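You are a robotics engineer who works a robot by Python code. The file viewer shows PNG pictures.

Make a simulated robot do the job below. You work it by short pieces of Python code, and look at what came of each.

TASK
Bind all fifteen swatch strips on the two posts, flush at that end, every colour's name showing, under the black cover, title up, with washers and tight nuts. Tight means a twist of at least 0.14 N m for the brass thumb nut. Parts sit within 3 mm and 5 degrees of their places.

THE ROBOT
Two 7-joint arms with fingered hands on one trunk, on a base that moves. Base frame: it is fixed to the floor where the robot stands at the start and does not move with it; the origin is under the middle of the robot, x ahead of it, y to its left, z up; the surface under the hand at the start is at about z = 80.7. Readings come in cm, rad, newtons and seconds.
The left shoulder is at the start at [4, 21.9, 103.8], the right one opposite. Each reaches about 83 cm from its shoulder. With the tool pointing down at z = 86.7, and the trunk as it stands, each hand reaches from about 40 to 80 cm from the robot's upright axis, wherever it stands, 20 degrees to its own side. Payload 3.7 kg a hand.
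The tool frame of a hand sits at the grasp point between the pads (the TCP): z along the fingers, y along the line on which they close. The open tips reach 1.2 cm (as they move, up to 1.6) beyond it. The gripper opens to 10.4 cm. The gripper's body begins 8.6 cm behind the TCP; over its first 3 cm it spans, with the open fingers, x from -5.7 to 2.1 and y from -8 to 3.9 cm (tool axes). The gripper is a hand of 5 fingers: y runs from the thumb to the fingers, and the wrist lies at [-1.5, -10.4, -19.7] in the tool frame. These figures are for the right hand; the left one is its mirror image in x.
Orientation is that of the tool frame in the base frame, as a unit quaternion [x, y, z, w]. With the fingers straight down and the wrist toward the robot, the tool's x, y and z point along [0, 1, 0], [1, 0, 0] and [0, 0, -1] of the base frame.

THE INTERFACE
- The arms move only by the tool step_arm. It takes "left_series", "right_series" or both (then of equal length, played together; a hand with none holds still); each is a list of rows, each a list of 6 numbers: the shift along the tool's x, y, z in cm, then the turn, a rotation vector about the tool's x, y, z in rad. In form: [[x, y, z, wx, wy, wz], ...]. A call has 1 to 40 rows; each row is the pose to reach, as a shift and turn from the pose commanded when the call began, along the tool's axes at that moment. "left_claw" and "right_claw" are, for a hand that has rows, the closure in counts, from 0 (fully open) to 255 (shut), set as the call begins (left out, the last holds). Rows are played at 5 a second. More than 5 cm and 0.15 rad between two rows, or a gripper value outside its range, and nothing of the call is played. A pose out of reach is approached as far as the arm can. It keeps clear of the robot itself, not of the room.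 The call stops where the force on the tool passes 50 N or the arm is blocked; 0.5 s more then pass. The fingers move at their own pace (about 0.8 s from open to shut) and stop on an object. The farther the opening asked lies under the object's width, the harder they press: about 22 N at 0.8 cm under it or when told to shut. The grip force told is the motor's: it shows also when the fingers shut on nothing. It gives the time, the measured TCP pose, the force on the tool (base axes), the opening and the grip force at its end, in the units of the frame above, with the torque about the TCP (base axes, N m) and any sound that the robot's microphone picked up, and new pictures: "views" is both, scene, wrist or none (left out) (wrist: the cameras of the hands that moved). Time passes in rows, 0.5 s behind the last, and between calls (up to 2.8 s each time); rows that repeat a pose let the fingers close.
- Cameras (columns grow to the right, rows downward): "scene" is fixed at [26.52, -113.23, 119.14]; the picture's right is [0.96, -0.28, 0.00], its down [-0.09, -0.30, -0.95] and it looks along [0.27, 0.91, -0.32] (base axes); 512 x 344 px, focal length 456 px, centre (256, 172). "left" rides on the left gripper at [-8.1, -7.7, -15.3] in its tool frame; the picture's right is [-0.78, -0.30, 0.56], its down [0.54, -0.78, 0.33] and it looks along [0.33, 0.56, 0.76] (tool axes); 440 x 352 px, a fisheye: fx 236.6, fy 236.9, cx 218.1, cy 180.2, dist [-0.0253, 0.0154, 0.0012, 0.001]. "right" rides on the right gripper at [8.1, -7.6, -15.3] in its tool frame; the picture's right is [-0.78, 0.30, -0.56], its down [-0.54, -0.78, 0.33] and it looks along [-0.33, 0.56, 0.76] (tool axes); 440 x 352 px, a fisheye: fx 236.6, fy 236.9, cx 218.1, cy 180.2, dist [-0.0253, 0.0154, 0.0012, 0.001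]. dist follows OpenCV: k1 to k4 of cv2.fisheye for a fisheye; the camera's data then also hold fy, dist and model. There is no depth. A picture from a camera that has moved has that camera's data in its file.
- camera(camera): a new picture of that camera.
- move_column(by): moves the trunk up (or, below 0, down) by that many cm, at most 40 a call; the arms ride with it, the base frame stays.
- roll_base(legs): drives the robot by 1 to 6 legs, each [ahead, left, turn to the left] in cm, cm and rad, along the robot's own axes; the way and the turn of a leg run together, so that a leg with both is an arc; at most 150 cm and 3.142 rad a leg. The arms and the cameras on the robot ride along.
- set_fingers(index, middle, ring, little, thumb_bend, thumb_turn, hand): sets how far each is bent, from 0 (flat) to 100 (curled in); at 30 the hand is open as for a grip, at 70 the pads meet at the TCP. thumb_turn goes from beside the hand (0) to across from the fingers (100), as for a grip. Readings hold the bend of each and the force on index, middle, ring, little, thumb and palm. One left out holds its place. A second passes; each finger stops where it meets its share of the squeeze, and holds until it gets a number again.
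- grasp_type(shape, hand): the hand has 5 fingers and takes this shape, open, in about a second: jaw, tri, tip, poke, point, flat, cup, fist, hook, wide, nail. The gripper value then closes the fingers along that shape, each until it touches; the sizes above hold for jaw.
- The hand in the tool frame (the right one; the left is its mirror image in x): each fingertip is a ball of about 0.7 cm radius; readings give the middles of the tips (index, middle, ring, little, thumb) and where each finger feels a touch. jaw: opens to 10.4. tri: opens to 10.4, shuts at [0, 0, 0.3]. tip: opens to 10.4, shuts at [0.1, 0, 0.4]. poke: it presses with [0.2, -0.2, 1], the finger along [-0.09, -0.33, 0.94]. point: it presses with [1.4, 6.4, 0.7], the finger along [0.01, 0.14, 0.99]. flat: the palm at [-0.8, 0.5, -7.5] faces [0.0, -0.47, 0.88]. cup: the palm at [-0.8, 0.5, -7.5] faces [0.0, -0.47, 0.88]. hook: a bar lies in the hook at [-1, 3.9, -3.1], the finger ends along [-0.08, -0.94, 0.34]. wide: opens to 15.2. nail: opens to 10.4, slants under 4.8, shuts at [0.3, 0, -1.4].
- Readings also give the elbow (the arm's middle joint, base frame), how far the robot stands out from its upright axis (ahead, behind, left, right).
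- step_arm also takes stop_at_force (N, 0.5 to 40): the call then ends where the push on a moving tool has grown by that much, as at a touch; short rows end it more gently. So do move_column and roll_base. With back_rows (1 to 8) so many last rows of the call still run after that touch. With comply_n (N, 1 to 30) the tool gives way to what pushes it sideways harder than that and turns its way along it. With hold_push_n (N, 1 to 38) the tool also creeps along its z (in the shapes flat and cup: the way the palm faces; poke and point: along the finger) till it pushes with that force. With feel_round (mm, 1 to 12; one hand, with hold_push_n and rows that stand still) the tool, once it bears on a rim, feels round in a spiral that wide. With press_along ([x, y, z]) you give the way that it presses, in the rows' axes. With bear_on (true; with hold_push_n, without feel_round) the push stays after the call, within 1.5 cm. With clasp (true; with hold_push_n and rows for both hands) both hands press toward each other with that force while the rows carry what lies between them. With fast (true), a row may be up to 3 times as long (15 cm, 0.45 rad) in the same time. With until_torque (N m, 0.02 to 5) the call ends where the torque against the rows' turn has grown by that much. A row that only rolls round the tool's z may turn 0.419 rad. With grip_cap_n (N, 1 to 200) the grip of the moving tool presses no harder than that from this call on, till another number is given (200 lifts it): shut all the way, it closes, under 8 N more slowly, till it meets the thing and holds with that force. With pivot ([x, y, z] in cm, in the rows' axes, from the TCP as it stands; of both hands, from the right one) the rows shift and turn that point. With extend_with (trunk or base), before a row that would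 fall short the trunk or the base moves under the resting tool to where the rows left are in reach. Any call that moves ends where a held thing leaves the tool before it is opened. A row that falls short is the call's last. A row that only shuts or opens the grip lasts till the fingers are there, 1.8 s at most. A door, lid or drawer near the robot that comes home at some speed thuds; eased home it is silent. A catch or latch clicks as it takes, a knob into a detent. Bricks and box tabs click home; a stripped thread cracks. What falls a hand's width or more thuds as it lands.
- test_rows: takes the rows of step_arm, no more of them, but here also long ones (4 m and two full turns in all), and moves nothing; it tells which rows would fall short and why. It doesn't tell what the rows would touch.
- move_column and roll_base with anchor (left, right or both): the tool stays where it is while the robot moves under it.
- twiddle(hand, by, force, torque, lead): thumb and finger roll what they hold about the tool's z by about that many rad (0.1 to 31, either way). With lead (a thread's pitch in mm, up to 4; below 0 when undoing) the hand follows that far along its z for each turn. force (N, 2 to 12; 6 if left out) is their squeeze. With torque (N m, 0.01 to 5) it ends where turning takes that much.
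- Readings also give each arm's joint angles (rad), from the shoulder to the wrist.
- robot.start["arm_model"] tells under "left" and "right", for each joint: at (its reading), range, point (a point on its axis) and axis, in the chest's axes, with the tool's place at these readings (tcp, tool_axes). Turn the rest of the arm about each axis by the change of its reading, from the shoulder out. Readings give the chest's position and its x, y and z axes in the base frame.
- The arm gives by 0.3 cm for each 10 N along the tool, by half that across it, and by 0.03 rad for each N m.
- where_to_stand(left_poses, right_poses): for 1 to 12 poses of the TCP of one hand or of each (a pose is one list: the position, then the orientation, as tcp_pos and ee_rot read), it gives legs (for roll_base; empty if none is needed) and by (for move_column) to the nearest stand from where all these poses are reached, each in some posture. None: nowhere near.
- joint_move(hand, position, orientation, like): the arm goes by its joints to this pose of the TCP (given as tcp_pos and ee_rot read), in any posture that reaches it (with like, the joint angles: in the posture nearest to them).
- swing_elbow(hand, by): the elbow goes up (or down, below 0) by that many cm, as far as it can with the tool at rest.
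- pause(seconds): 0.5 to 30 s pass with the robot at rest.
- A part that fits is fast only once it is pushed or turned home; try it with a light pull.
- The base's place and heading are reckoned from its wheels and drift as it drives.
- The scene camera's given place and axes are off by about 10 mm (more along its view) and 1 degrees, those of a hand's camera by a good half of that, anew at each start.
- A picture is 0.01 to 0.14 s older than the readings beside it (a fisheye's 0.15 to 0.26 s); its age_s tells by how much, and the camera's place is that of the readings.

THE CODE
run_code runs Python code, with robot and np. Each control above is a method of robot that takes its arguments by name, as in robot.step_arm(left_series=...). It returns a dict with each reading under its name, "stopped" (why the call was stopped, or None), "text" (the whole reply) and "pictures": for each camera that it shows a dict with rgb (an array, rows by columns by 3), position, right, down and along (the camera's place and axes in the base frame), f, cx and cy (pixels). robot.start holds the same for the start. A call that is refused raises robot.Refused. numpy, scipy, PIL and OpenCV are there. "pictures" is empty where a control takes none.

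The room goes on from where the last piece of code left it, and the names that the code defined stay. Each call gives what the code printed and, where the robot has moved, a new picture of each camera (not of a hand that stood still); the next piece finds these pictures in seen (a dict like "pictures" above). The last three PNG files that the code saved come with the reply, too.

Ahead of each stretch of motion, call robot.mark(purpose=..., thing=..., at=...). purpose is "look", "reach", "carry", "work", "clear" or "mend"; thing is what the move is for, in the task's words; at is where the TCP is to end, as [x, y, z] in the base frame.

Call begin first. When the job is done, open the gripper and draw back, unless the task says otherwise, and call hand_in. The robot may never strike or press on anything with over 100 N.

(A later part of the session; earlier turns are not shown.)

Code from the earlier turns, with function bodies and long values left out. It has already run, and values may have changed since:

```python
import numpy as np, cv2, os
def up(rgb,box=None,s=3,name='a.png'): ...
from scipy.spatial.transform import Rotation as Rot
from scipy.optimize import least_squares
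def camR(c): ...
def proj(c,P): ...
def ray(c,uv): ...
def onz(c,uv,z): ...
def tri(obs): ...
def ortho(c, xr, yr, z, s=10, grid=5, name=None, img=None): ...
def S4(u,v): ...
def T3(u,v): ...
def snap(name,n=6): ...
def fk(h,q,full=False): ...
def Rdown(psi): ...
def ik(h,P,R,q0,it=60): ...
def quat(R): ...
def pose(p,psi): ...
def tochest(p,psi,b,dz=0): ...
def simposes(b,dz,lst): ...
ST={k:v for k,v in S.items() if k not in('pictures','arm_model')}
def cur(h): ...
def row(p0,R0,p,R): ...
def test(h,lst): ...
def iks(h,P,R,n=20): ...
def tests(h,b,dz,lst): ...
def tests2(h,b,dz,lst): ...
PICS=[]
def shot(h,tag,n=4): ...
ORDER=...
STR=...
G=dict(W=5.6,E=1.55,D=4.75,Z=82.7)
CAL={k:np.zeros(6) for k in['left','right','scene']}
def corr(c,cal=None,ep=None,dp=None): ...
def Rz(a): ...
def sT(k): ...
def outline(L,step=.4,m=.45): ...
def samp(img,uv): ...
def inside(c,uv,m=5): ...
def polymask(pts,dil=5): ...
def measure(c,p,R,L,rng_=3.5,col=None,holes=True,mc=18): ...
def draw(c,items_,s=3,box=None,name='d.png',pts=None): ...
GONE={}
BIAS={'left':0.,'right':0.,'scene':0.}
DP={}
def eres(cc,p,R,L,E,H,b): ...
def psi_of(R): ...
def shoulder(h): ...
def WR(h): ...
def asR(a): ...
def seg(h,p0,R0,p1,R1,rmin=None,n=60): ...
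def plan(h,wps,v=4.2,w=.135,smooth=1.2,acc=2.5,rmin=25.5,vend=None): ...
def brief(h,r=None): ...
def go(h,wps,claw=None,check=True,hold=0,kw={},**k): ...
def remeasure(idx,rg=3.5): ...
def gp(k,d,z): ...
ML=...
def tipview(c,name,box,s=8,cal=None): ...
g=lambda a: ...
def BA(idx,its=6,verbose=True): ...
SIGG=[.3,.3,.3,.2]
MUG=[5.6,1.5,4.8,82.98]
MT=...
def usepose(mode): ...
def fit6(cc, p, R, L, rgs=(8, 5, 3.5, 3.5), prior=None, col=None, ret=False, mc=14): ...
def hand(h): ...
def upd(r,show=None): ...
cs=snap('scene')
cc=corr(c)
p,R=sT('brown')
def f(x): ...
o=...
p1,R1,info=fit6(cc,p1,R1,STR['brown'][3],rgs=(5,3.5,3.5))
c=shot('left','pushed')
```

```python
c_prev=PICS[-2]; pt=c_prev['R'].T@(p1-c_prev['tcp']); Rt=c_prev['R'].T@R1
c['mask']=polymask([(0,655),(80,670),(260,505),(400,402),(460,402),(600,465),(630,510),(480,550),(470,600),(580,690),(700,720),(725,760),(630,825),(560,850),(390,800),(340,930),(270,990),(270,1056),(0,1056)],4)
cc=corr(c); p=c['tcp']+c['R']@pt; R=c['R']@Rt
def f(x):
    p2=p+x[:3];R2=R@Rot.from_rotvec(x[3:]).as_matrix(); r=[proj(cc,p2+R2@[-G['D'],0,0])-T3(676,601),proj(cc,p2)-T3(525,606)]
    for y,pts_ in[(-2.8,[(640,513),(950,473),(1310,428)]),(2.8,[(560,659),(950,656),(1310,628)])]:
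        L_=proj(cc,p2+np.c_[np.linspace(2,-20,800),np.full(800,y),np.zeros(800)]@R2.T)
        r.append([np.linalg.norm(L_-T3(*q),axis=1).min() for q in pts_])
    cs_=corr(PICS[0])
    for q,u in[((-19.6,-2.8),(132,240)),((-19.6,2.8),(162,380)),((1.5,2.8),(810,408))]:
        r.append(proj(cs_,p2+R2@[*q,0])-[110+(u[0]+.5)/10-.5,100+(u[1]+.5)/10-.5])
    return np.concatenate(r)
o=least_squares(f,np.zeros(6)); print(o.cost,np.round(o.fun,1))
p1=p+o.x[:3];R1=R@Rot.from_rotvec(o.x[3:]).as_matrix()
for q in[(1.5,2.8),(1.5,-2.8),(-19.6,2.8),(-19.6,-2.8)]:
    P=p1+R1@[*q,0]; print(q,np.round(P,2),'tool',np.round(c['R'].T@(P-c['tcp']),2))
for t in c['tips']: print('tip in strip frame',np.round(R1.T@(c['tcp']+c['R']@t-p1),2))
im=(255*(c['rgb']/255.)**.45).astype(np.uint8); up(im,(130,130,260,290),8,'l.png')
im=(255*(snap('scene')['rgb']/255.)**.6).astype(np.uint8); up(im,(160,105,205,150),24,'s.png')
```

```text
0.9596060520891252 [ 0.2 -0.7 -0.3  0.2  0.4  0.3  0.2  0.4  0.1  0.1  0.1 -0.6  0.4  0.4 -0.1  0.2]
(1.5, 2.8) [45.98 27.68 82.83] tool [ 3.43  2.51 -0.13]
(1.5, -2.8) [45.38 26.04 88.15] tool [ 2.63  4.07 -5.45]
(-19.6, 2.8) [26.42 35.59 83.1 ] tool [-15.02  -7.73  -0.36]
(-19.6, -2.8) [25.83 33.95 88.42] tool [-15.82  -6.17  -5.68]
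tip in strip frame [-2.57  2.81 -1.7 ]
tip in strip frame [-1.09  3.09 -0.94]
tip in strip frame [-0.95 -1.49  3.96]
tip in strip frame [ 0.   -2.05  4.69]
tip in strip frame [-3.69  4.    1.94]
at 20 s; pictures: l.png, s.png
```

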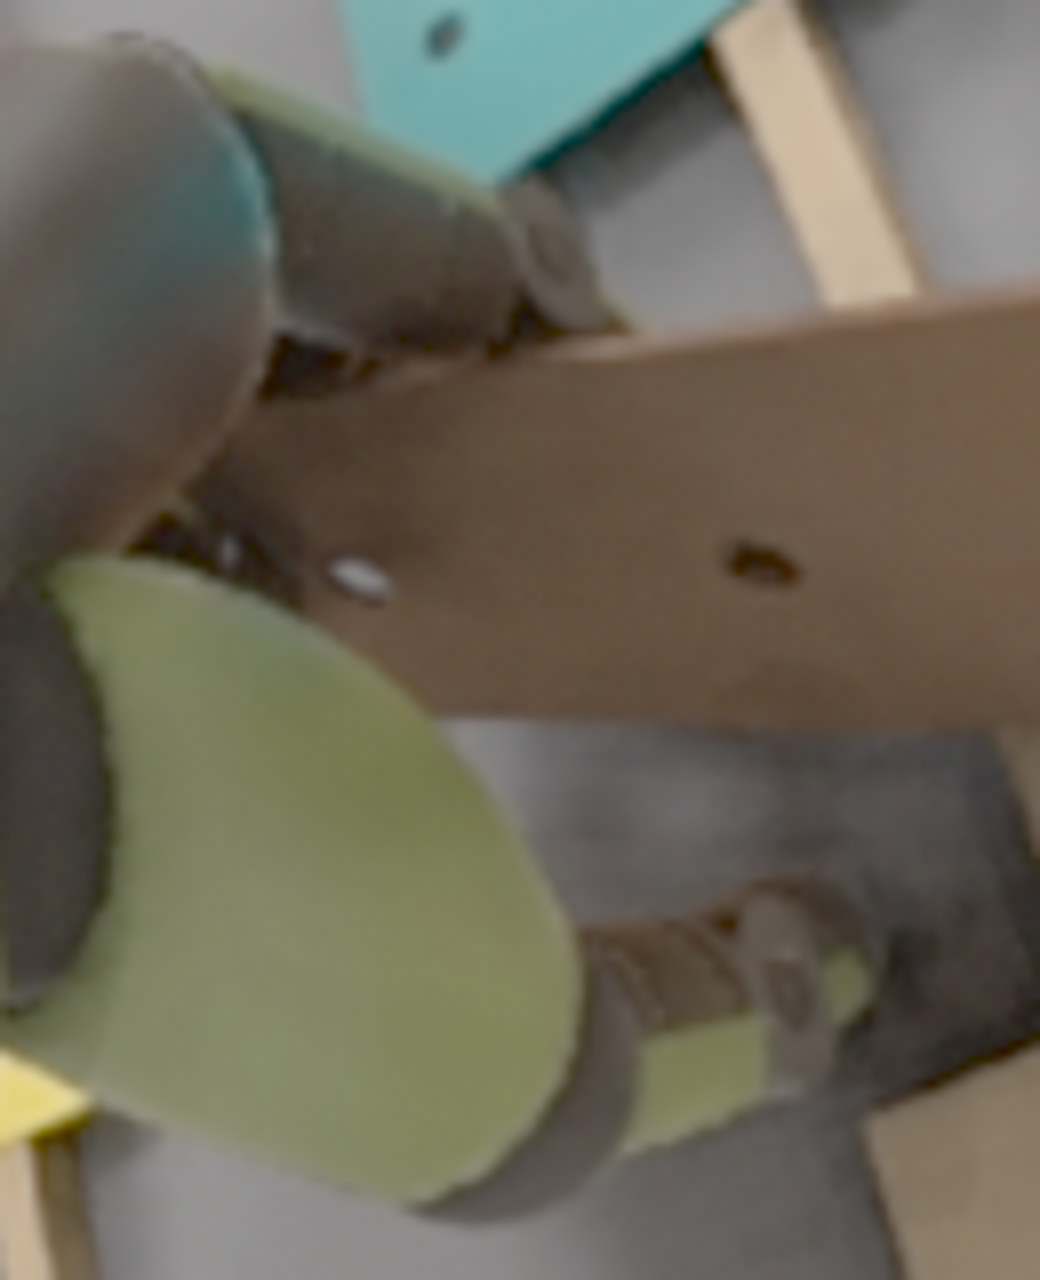

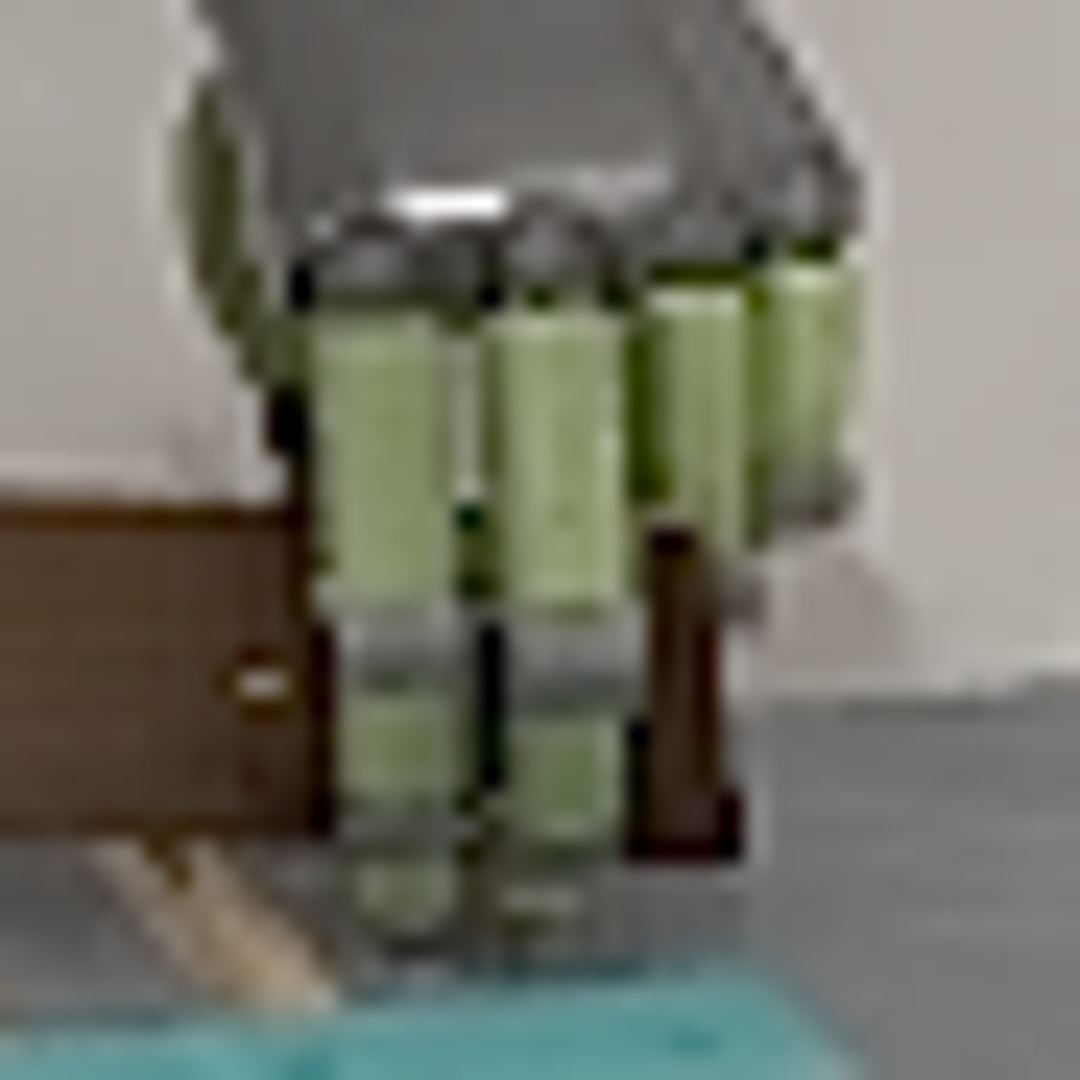

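```python
ps=psi_of(cur('left')[1])
r=go('left',[((42.6,29.9,83.15),ps+.1),((43.2,29.9,83.15),ps+.49)],v=1.5,w=.07,smooth=.4,kw=dict(stop_at_force=5)); hand('left')
c=shot('left','turned'); up(c['rgb'],None,3,'l.png'); up(snap('scene')['rgb'],(110,100,230,180),10,'s.png')
```

```text
left t 22.8 p [43.03 29.81 83.17] psi -0.9570 tilt [-0.001  0.004] F [0.5, 0.0, -0.1] gap 2.51 grip 0.0 q [ 1.1   1.62 -1.15  1.87  2.04 -1.05 -0.83] chest z 103.75
{'tcp_pos': [43.03, 29.81, 83.17], 'force': [0.5, 0.0, -0.1], 'finger_gap': 2.51, 'grasp_force': 0.0, 'bend': [61.0, 61.0, 95.0, 96.0, 61.0, 100.0], 'finger forces': [0.1, 0.1, 0.1, 0.0, 0.2, 0.0], 'fingertips': [[-0.92, 1.94, 0.37], [0.9, 1.97, 0.49], [2.51, -0.77, -5.46], [3.6, -0.76, -6.22], [-0.04, -1.95, 0.35]]}
at 23 s; pictures: scene, left, l.png, s.png
```

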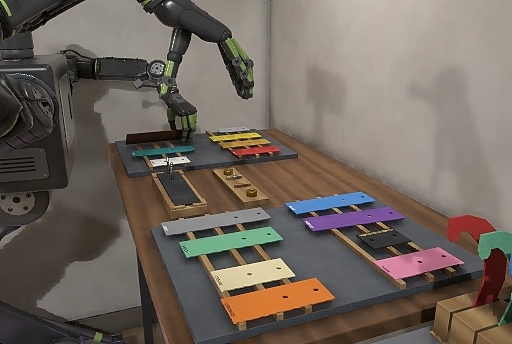

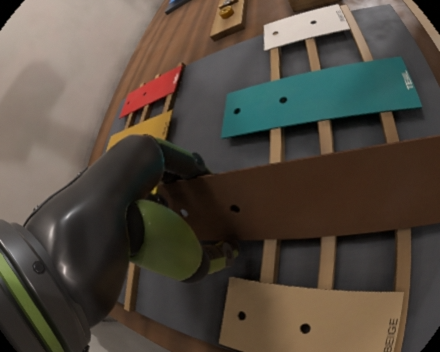

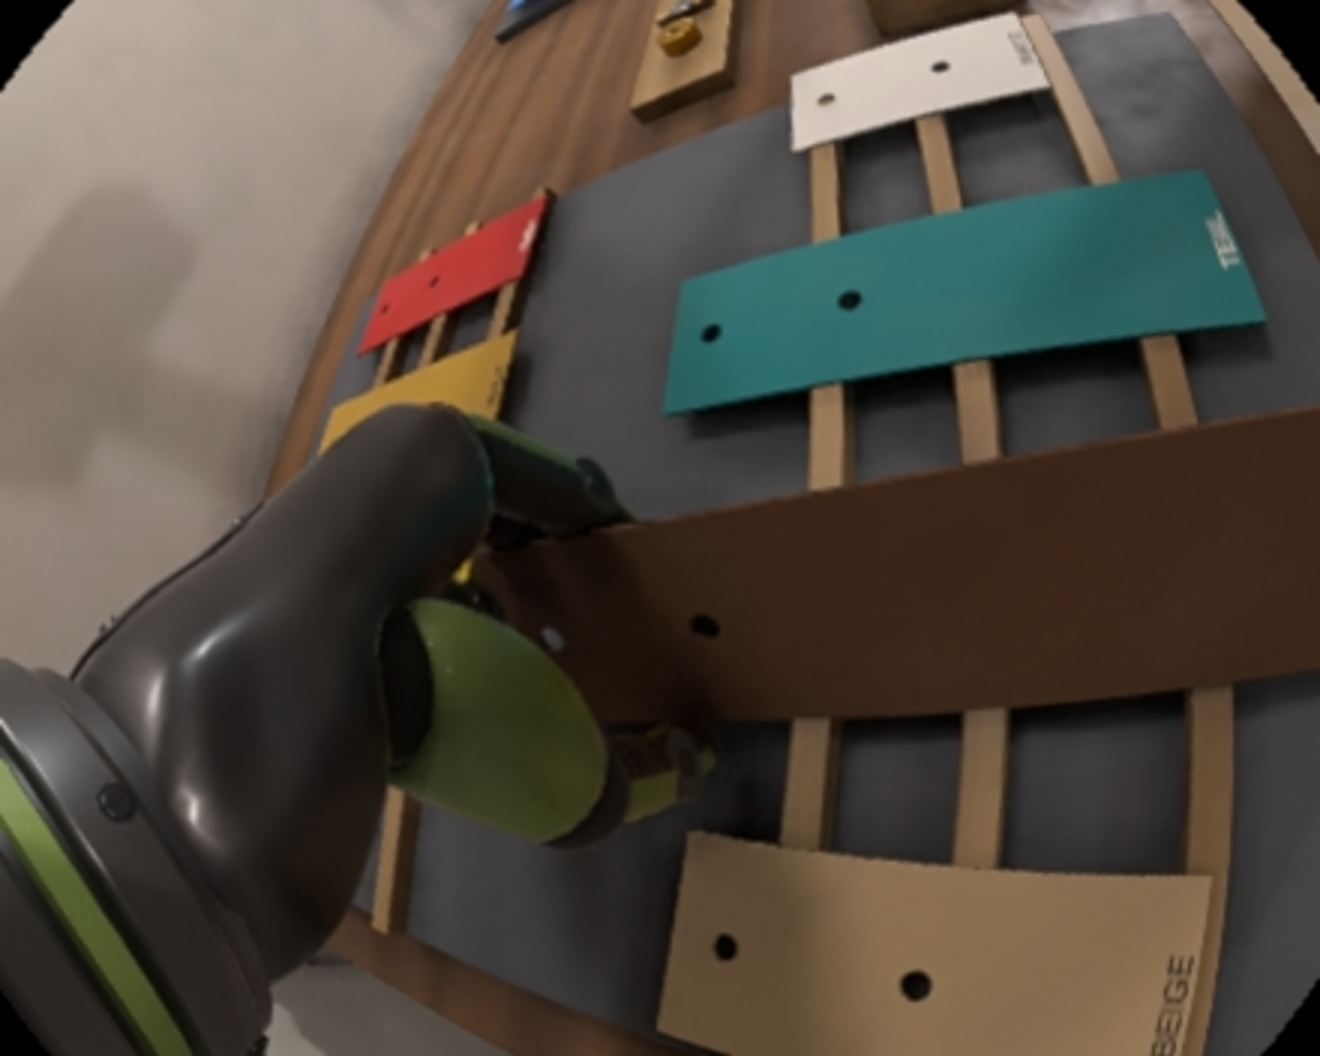

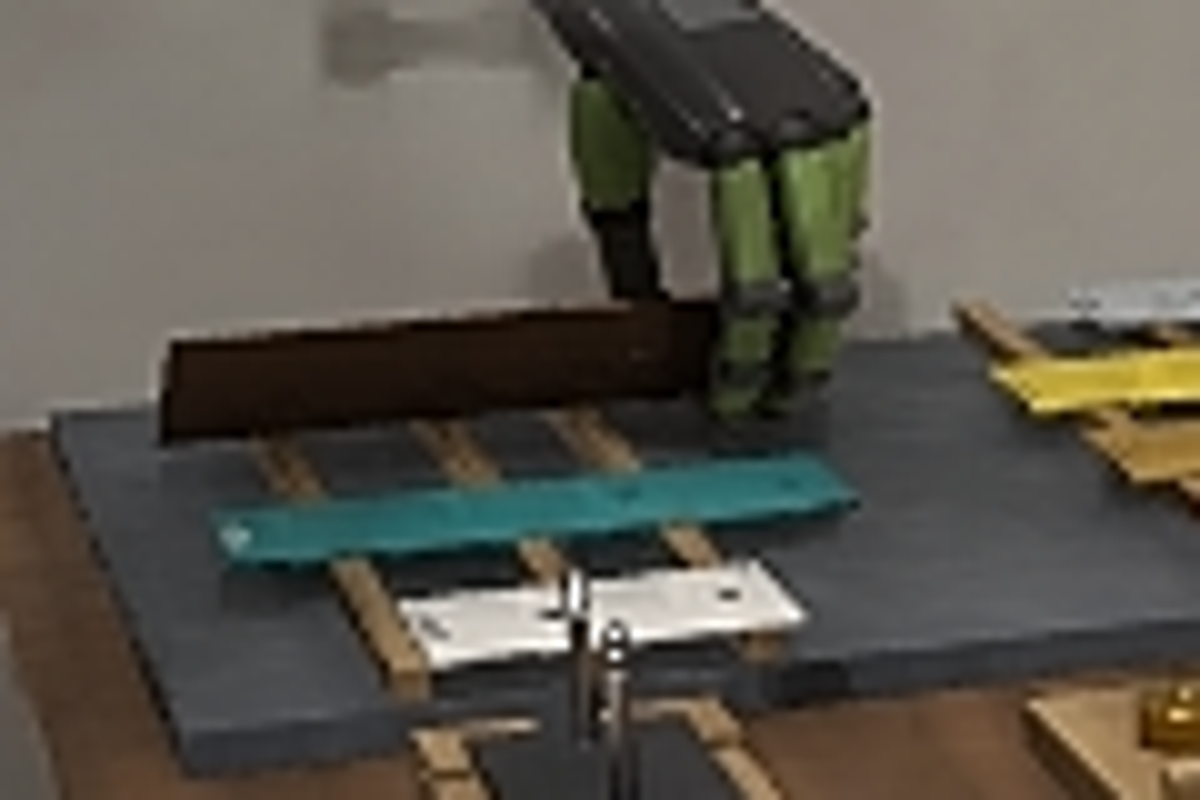

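```python
r=go('left',[((43.2,29.2,83.0),-1.47)],claw=160,v=1.5,w=.09,acc=1.5,kw=dict(stop_at_force=5))
r=go('left',[((43.2,27.2,83.0),-1.47)],claw=66,v=1.2,acc=1,hold=1,kw=dict(stop_at_force=5)); hand('left')
c=shot('left','laid'); up(c['rgb'],None,3,'l.png'); up(snap('scene')['rgb'],(110,100,230,180),10,'s.png')
```

```text
left t 24.7 p [43.27 29.18 82.9 ] psi -1.4728 tilt [-0.002 -0.004] F [-0.4, 0.3, 1.2] gap 3.79 grip 0.1 q [ 1.12  1.44 -1.1   1.67  2.14 -1.4  -1.3 ] chest z 103.75
left t 25.9 p [43.27 27.14 83.12] psi -1.4728 tilt [-0.     0.006] F [-0.3, 0.1, -0.3] gap 7.63 grip 0.0 q [ 1.12  1.43 -1.1   1.73  2.12 -1.38 -1.23] chest z 103.75
{'tcp_pos': [43.27, 27.14, 83.12], 'force': [-0.3, 0.1, -0.3], 'finger_gap': 7.63, 'grasp_force': 0.0, 'bend': [41.0, 41.0, 95.0, 96.0, 40.0, 99.0], 'finger forces': [0.1, 0.0, 0.0, 0.0, 0.0, 0.0], 'fingertips': [[-0.93, 4.47, 0.43], [0.92, 4.48, 0.42], [2.51, -0.77, -5.46], [3.6, -0.76, -6.22], [-0.01, -4.74, 0.31]]}
at 26 s; pictures: scene, left, l.png, s.png
```

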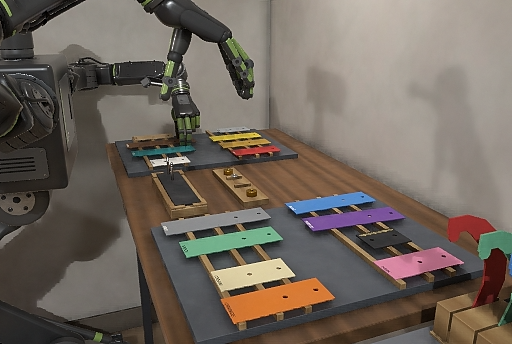

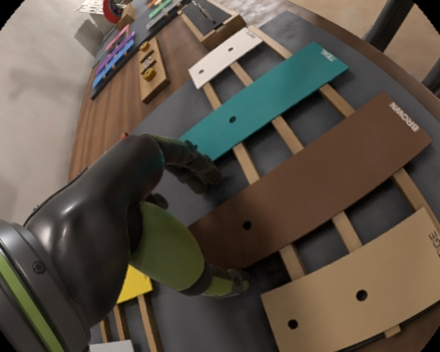

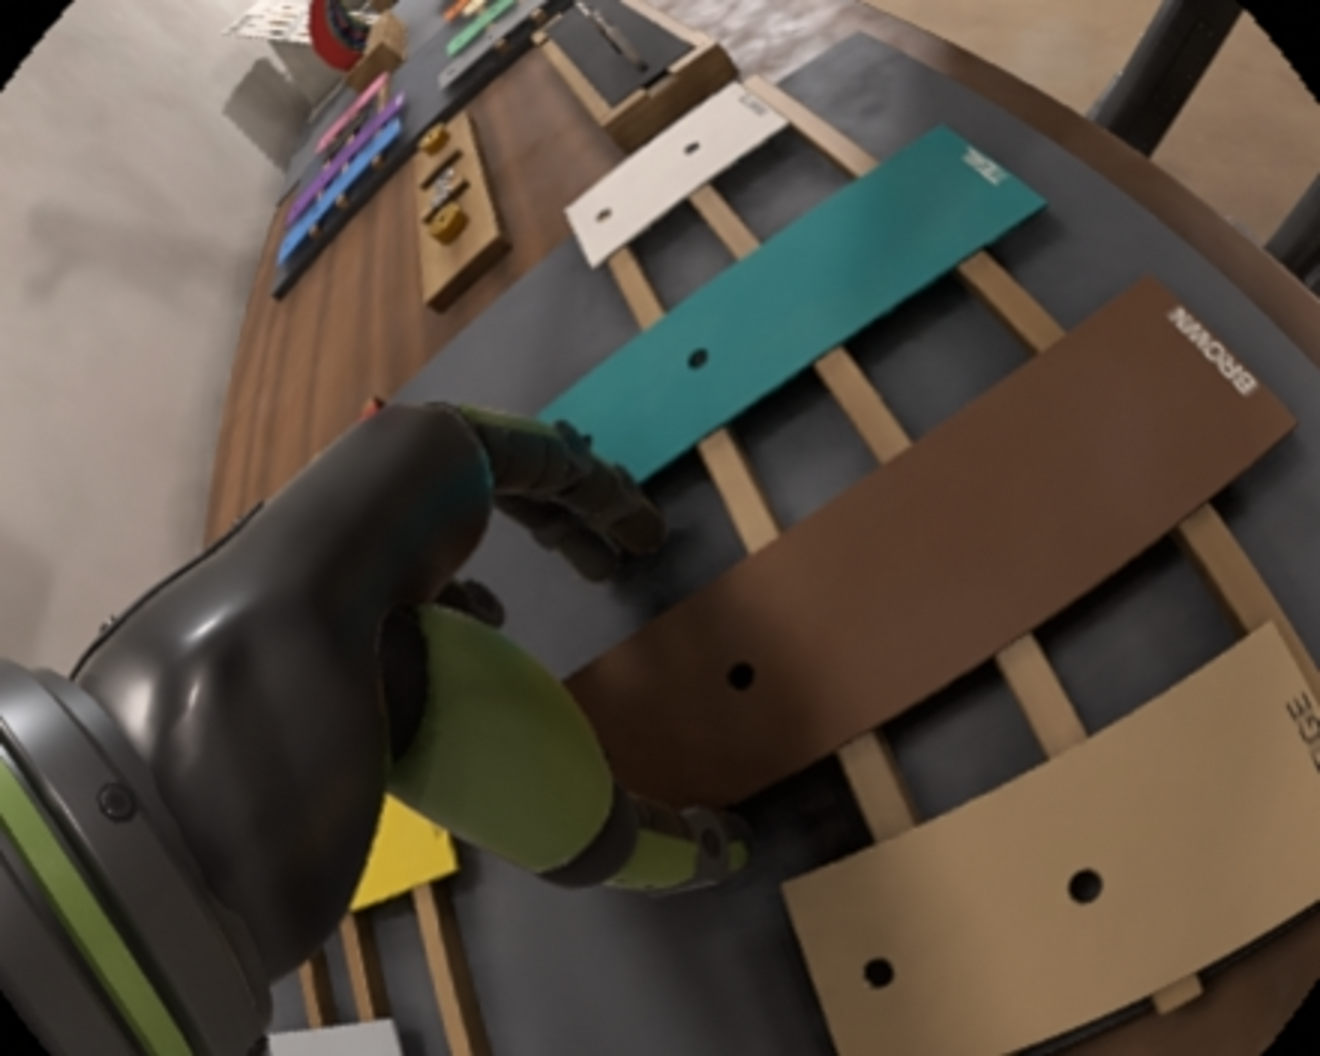

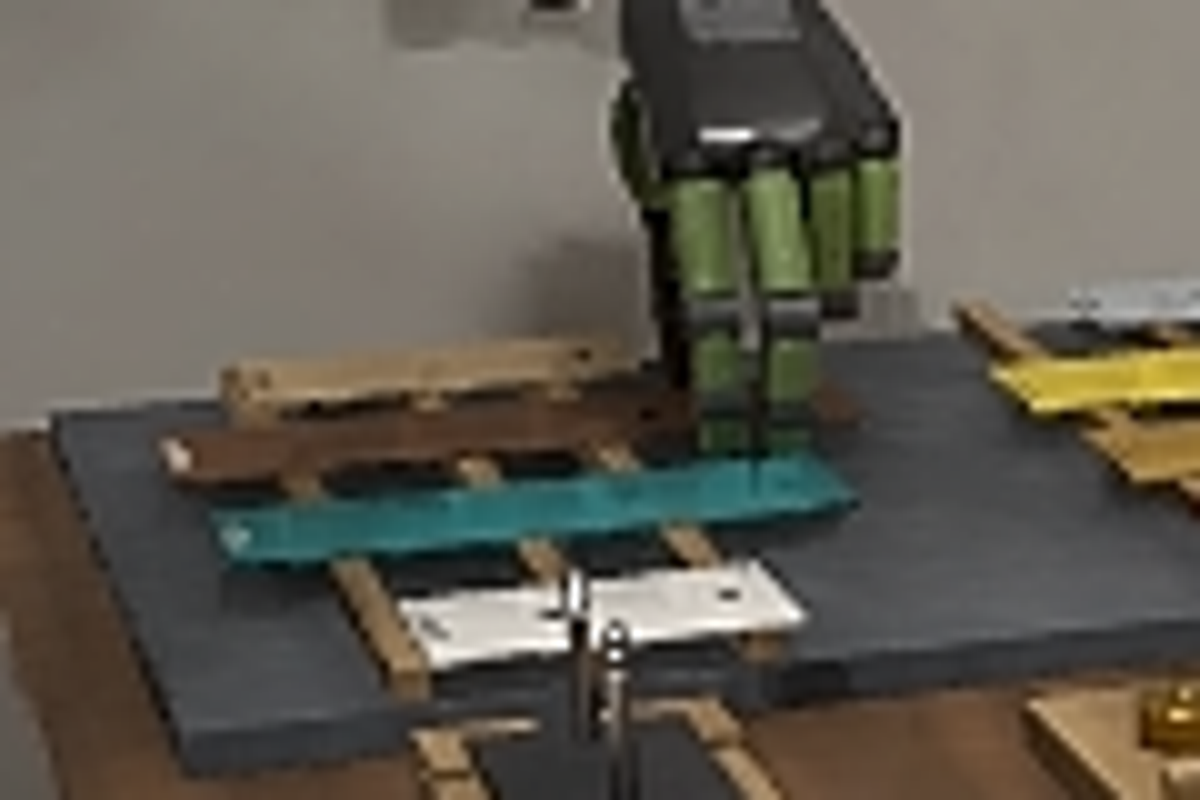

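```python
FAR=['grey','green','cream','orange','blue','purple','pink','cover']
c['mask']=ML['pre']; c['skip']=FAR
for i,c_ in enumerate(PICS): print(i,c_['h'],c_['tag'],end=' | ')
PICS[-2]['mask']=PICS[-3]['mask']|ML['grip']; PICS[-2]['skip']=FAR+['gold','yellow','silver']
MUG[3]=82.62; SIGG[3]=.04
new=[11,12,len(PICS)-2,len(PICS)-1]
idx=[0,1,2,3,4,6,7,8,10]+new
BA(idx[:9],3,False); remeasure(new,7); BA(idx,3,False); remeasure(new); BA(idx,3,True)
cc=corr(c,dp=DP[c['i']])
p,R=sT('brown'); p1,R1,info=fit6(cc,p+[.9,.8,0],R@Rz(.05),STR['brown'][3],rgs=(14,10,5,3.5,3.5),prior=[3,3,.01,.002,.002,.3]); print(p1,np.arctan2(R1[1,0],R1[0,0]),info)
draw(cc,[(p1,R1,STR['brown'][3])],name='l.png')
def tool_of(cc):
    # tool pose implied by a corrected camera pose
    h=cc['h']; t,Rm=MT[h]; Rc=camR(cc).T@Rot.from_rotvec(CAL[h][3:]).as_matrix().T
    pc=cc['position']-Rc@CAL[h][:3]; R=Rc@Rm.T; return pc-R@t,R
pt,Rt=tool_of(cc); print('tool',pt,psi_of(Rt)); print('strip in tool',Rt.T@(p1-pt),Rt.T@R1[:,0])
```

```text
0 scene start | 1 left start | 2 right start | 3 left stand | 4 right stand | 5 scene stand | 6 left way | 7 left hover | 8 left down | 9 left grip brown | 10 left grip brown | 11 left reopen | 12 left down2 | 13 left grip brown2 | 14 left onedge | 15 left pushed | 16 left turned | 17 left laid | {0: (908, 0.29), 1: (501, 0.16), 2: (593, 0.17), 3: (542, 0.16), 4: (595, 0.17), 6: (778, 0.19), 7: (327, 0.17), 8: (252, 0.17), 10: (185, 0.18), 11: (180, 0.19), 12: (168, 0.22), 16: (273, 0.25), 17: (191, 0.26)}
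left [-0.0906 -0.0183  0.234   0.0012  0.0001 -0.0006] sd [0.0726 0.1037 0.0964 0.0018 0.0014 0.0022] bias 0.2
right [ 0.1409  0.1639  0.369  -0.0019 -0.0026  0.0064] sd [0.168  0.1351 0.1399 0.0027 0.0024 0.0029] bias 0.19
scene [ 0.2161  0.1034 -0.0628 -0.0005 -0.0032 -0.0013] sd [0.3515 0.0693 0.2961 0.0004 0.0025 0.0009] bias 0.31
{'W': 5.575, 'E': 1.495, 'D': 4.785, 'Z': 82.625} [0.015 0.009 0.013 0.039] {0: array([-0.0352,  0.132 , -0.0006]), 1: array([0., 0., 0.])}
1 left start [-0.0052 -0.0171 -0.0732 -0.0024  0.002   0.0003]
2 right start [ 0.0043  0.0205  0.0054  0.0006  0.0009 -0.0005]
3 left stand [-0.0167  0.1104  0.056  -0.0015  0.0017  0.0013]
4 right stand [ 0.002  -0.0372 -0.0189  0.0006 -0.0008 -0.0003]
6 left way [-0.0043 -0.202   0.1199  0.0016  0.0016  0.0059]
7 left hover [-0.0083 -0.0217 -0.0838 -0.0003 -0.0013 -0.0002]
8 left down [ 0.0701  0.0226 -0.0006 -0.0004 -0.0014 -0.0008]
10 left grip brown [-0.0391 -0.1503  0.0575 -0.0013 -0.0015 -0.0015]
11 left reopen [ 0.04    0.0544  0.0335  0.0009 -0.0014 -0.0004]
12 left down2 [-0.0853  0.0078 -0.0214 -0.0001  0.0009 -0.0013]
16 left turned [-0.0261 -0.0447  0.0416 -0.0015 -0.0013 -0.0032]
17 left laid [ 0.0668  0.2587 -0.1365 -0.0022  0.0001  0.    ]
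[45.69256794 28.84380001 82.62403771] 0.1187724587432776 {'n': [26, 33, 0, 4], 'holes': 1, 'med': 0.15, 'sd': array([0.024, 0.022, 0.01 , 0.002, 0.002, 0.002])}
tool [43.15423589 27.41302456 82.87716389] -1.4723943249576432
strip in tool [ 2.66816289 -1.17442853  0.23652754] [ 0.99976701 -0.02036921 -0.0071423 ]
at 26 s; pictures: l.png
```

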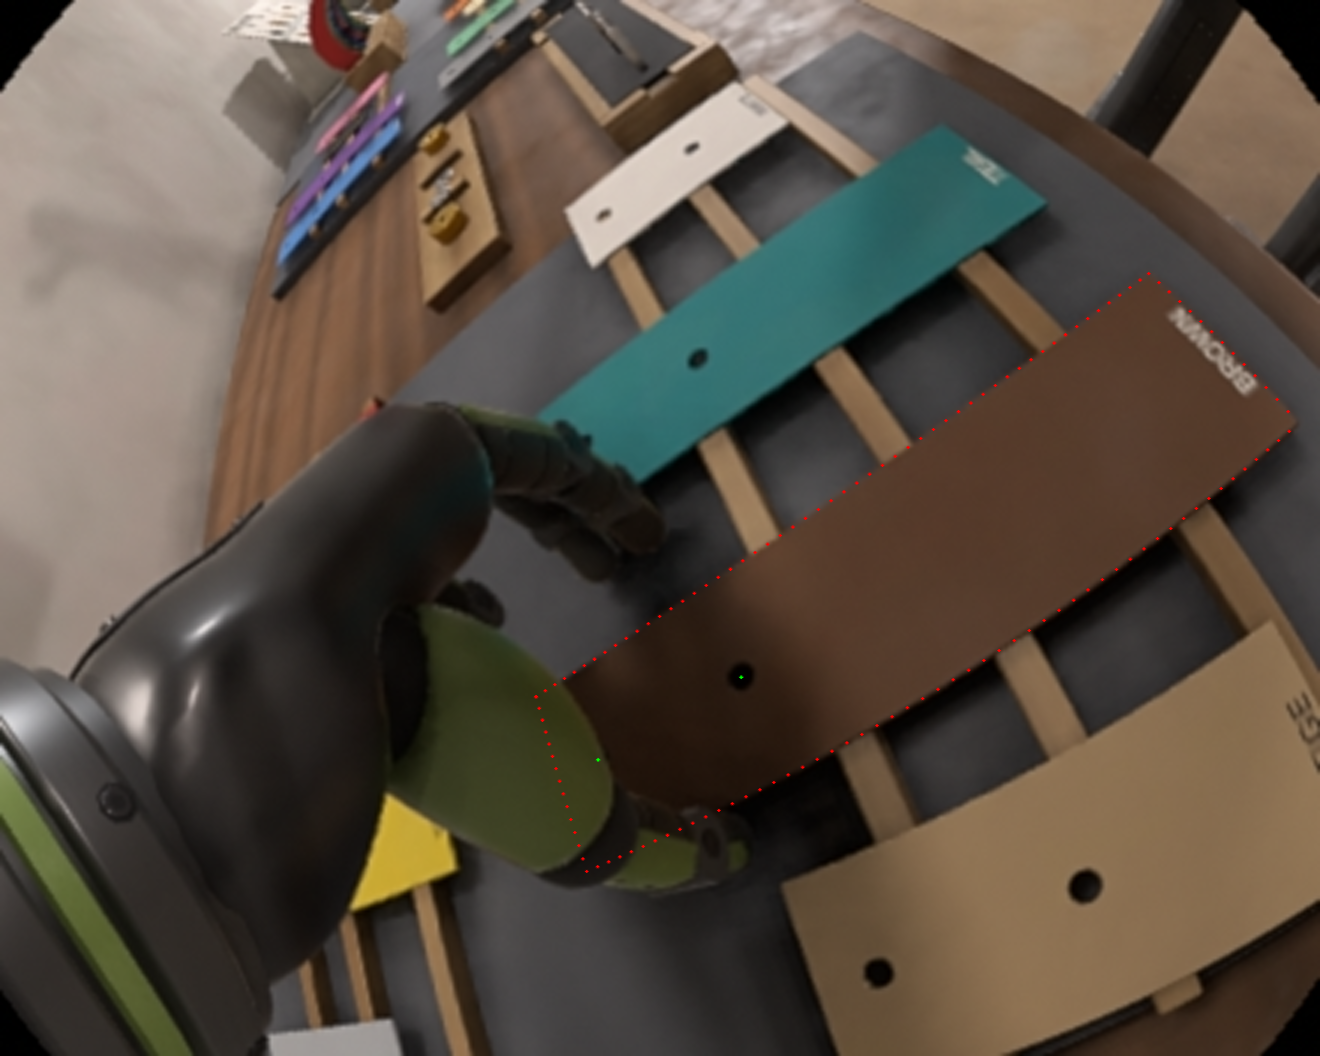

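```python
def localize(c,ks=None,rgs=(7,3.5,3.5)):
    dp=np.zeros(6)
    for rg in rgs:
        cc=corr(c,dp=dp); M={}
        for k in (ks or ORDER):
            if c['i']>=GONE.get(k,1e9) or k in c.get('skip',[]): continue
            p,R=sT(k); d=p-cc['position']
            if d@cc['along']<3 or np.linalg.norm(d)>55: continue
            E,H=measure(cc,p,R,STR[k][3],rg)
            if len(E)>=8: M[k]=(E,H)
        def f(x):
            c2=corr(c,dp=x); return np.concatenate([eres(c2,*sT(k),STR[k][3],*M[k],BIAS[c['h']]) for k in M]+[x/np.array([.12]*3+[.004]*3)])
        o=least_squares(f,dp,loss='cauchy',f_scale=1.2 if rg<4 else 3,x_scale=[1,1,1,.05,.05,.05]); dp=o.x
    DP[c['i']]=dp; return corr(c,dp=dp),{k:len(v[0]) for k,v in M.items()}
for i,c_ in enumerate(PICS): c_['i']=i
r=upd(robot.pause(seconds=.5)); c=shot('left','laid2'); c['mask']=ML['pre']; c['skip']=FAR; localize(c)
for i in [7,8,10,11,12,17,18]:
    pt,Rt=tool_of(corr(PICS[i],dp=DP[i])); print(i,PICS[i]['tag'],'vision',np.round(pt,2),np.round(Rot.from_matrix(Rt@Rdown(psi_of(Rt)).T).as_rotvec()[:2],4),round(psi_of(Rt),4),'reading',PICS[i]['tcp'])
```

```text
7 hover vision [42.24 27.67 86.94] [ 0.0005 -0.0001] -1.4562 reading [42.48 27.69 87.05]
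8 down vision [42.44 27.06 83.17] [0.0002 0.0004] -1.447 reading [42.53 27.18 83.21]
10 grip brown vision [42.45 27.08 83.26] [0.0001 0.    ] -1.4463 reading [42.65 27.04 83.29]
11 reopen vision [42.44 27.06 83.16] [0.0002 0.0003] -1.4471 reading [42.54 27.06 83.25]
12 down2 vision [42.49 27.09 82.53] [-0.0031  0.0003] -1.4461 reading [42.56 27.13 82.68]
17 laid vision [43.15 27.41 82.88] [-0.0004  0.0063] -1.4724 reading [43.27 27.14 83.12]
18 laid2 vision [43.14 27.15 83.  ] [-0.0007  0.0051] -1.4721 reading [43.28 27.14 83.12]
at 26 s; pictures: scene
```

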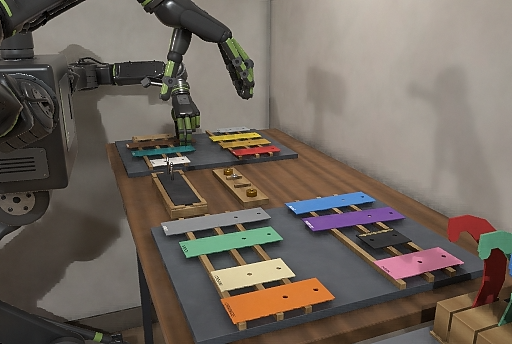

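```python
VP={}  # best estimate of the present tool pose per hand
def relgo(h,p,R,p0=None,R0=None,n=3,claw=None,hold=0,**kw):
    if p0 is None: p0,R0=VP[h]
    R=asR(R); rw=np.array(row(p0,R0,p,R)); ss=[.5-.5*np.cos(np.pi*(i+1)/n) for i in range(n)]+[1]*hold
    a={h+'_series':[[float(x) for x in rw*s] for s in ss]}; a.update(kw)
    if claw is not None: a[h+'_claw']=int(claw)
    r=upd(robot.step_arm(**a)); VP[h]=(np.array(p,float),R); return r
cc=corr(c,dp=DP[c['i']]); VP['left']=tool_of(cc)
p1,R1,info=fit6(cc,p1,R1,STR['brown'][3],rgs=(5,3.5,3.5),prior=[3,3,.01,.002,.002,.3]); yaw=np.arctan2(R1[1,0],R1[0,0]); print(p1,yaw,info)
tg=p1+R1@[-2.6,0,0]; tg[2]=82.91
robot.mark(purpose='reach',thing='brown swatch strip',at=[float(x) for x in tg])
relgo('left',tg,yaw-np.pi/2,n=3)
r=upd(robot.step_arm(left_series=[[0]*6]*4,left_claw=123,grip_cap_n=4)); hand('left')
r=upd(robot.pause(seconds=.5)); hand('left')
c=shot('left','grip3'); c['mask']=ML['grip']; c['skip']=FAR; cc,_=localize(c); VP['left']=tool_of(cc); print(VP['left'][0])
p2,R2,info=fit6(cc,p1,R1,STR['brown'][3]); print(p2-p1,Rot.from_matrix(R1.T@R2).as_rotvec(),info)
draw(cc,[(p1,R1,STR['brown'][3])],name='l.png')
```

```text
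[45.69837444 28.5385968  82.62296215] 0.09645916061210255 {'n': [25, 33, 0, 4], 'holes': 1, 'med': 0.16, 'sd': array([0.019, 0.02 , 0.01 , 0.002, 0.002, 0.002])}
{'tcp_pos': [43.24, 28.22, 83.07], 'force': [-0.3, 0.0, -0.6], 'finger_gap': 5.37, 'grasp_force': 0.9, 'bend': [50.0, 50.0, 97.0, 98.0, 49.0, 100.0], 'finger forces': [0.3, 0.8, 0.0, 0.1, 1.1, 0.0], 'fingertips': [[-0.86, 3.35, 0.44], [0.8, 3.36, 0.39], [2.53, -0.56, -5.83], [3.55, -0.72, -6.35], [-0.03, -3.61, 0.25]], 'touch': [[-0.9, 2.65, 0.45], [0.84, 2.72, 0.42], None, None, [-0.03, -2.95, 0.38]]}
{'tcp_pos': [43.24, 28.22, 83.07], 'force': [-0.2, 0.1, -0.9], 'finger_gap': 5.41, 'grasp_force': 0.7, 'bend': [49.0, 50.0, 96.0, 97.0, 49.0, 100.0], 'finger forces': [0.1, 0.7, 0.0, 0.0, 0.8, 0.1], 'fingertips': [[-0.78, 3.39, 0.49], [0.85, 3.39, 0.41], [2.41, -0.69, -5.76], [3.69, -0.81, -6.34], [-0.03, -3.61, 0.25]], 'touch': [None, [0.95, 2.69, 0.39], None, None, [-0.05, -2.9, 0.37]]}
[43.18383942 28.16435268 82.9043556 ]
[-0.0263124  -0.02102704  0.04076929] [-0.00002236 -0.00446194 -0.00103024] {'n': [26, 34, 0, 4], 'holes': 1, 'med': 0.13, 'sd': array([0.052, 0.064, 0.159, 0.01 , 0.011, 0.005])}
at 30 s; pictures: scene, left, l.png
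```

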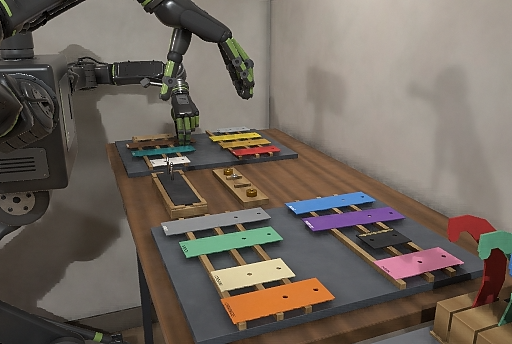

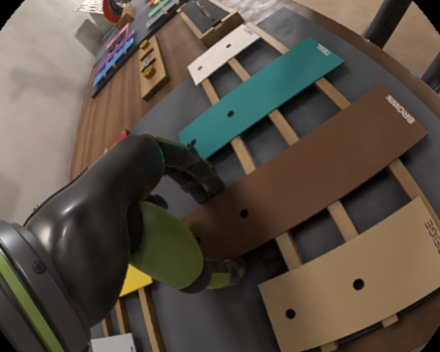

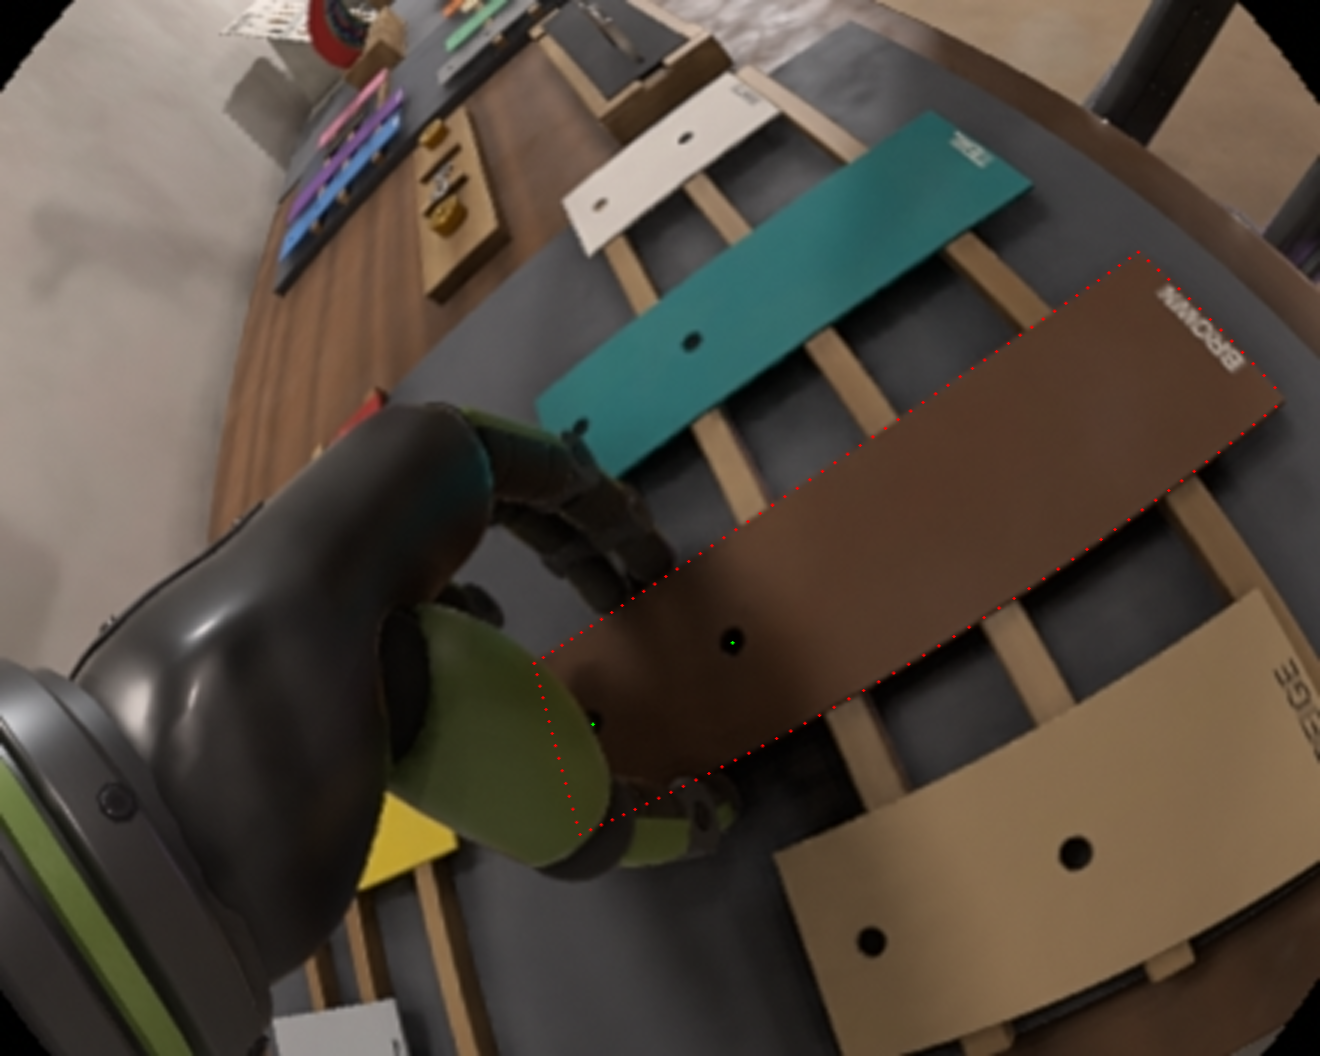

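```python
r=upd(robot.step_arm(left_series=[[0]*6]*4,left_claw=133,grip_cap_n=4)); hand('left')
r=upd(robot.pause(seconds=1)); hand('left')
c=shot('left','grip4'); c['mask']=ML['grip']; c['skip']=FAR; cc,_=localize(c); VP['left']=tool_of(cc); print(VP['left'][0])
p2,R2,info=fit6(cc,p1,R1,STR['brown'][3]); print(p2-p1,Rot.from_matrix(R1.T@R2).as_rotvec(),info)
draw(cc,[(p1,R1,STR['brown'][3])],name='l.png')
```

```text
{'tcp_pos': [43.24, 28.22, 83.07], 'force': [0.8, 0.5, -0.2], 'finger_gap': 5.19, 'grasp_force': 3.7, 'bend': [50.0, 50.0, 100.0, 100.0, 50.0, 100.0], 'finger forces': [1.8, 2.2, 0.0, 0.1, 3.7, 0.0], 'fingertips': [[-0.86, 3.31, 0.37], [0.88, 3.23, 0.35], [2.57, -0.57, -6.22], [3.54, -0.6, -6.77], [0.1, -3.52, 0.29]], 'touch': [[-0.91, 2.78, 0.41], [0.82, 2.71, 0.38], None, None, [-0.01, -2.89, 0.48]]}
{'tcp_pos': [43.24, 28.22, 83.07], 'force': [-0.3, -0.6, 0.0], 'finger_gap': 5.19, 'grasp_force': 4.2, 'bend': [50.0, 50.0, 100.0, 100.0, 50.0, 100.0], 'finger forces': [1.8, 2.0, 0.1, 0.0, 3.7, 0.1], 'fingertips': [[-0.86, 3.31, 0.37], [0.88, 3.23, 0.35], [2.57, -0.57, -6.22], [3.54, -0.6, -6.77], [0.1, -3.52, 0.29]], 'touch': [[-0.91, 2.74, 0.39], [0.91, 2.66, 0.42], None, None, [-0.07, -2.94, 0.51]]}
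[43.18440905 28.16416689 82.90947248]
[-0.03471846  0.01532735  0.00163478] [-0.01005674  0.01019323  0.0036956 ] {'n': [26, 34, 0, 4], 'holes': 1, 'med': 0.15, 'sd': array([0.049, 0.063, 0.155, 0.01 , 0.011, 0.005])}
at 32 s; pictures: scene, l.png
```

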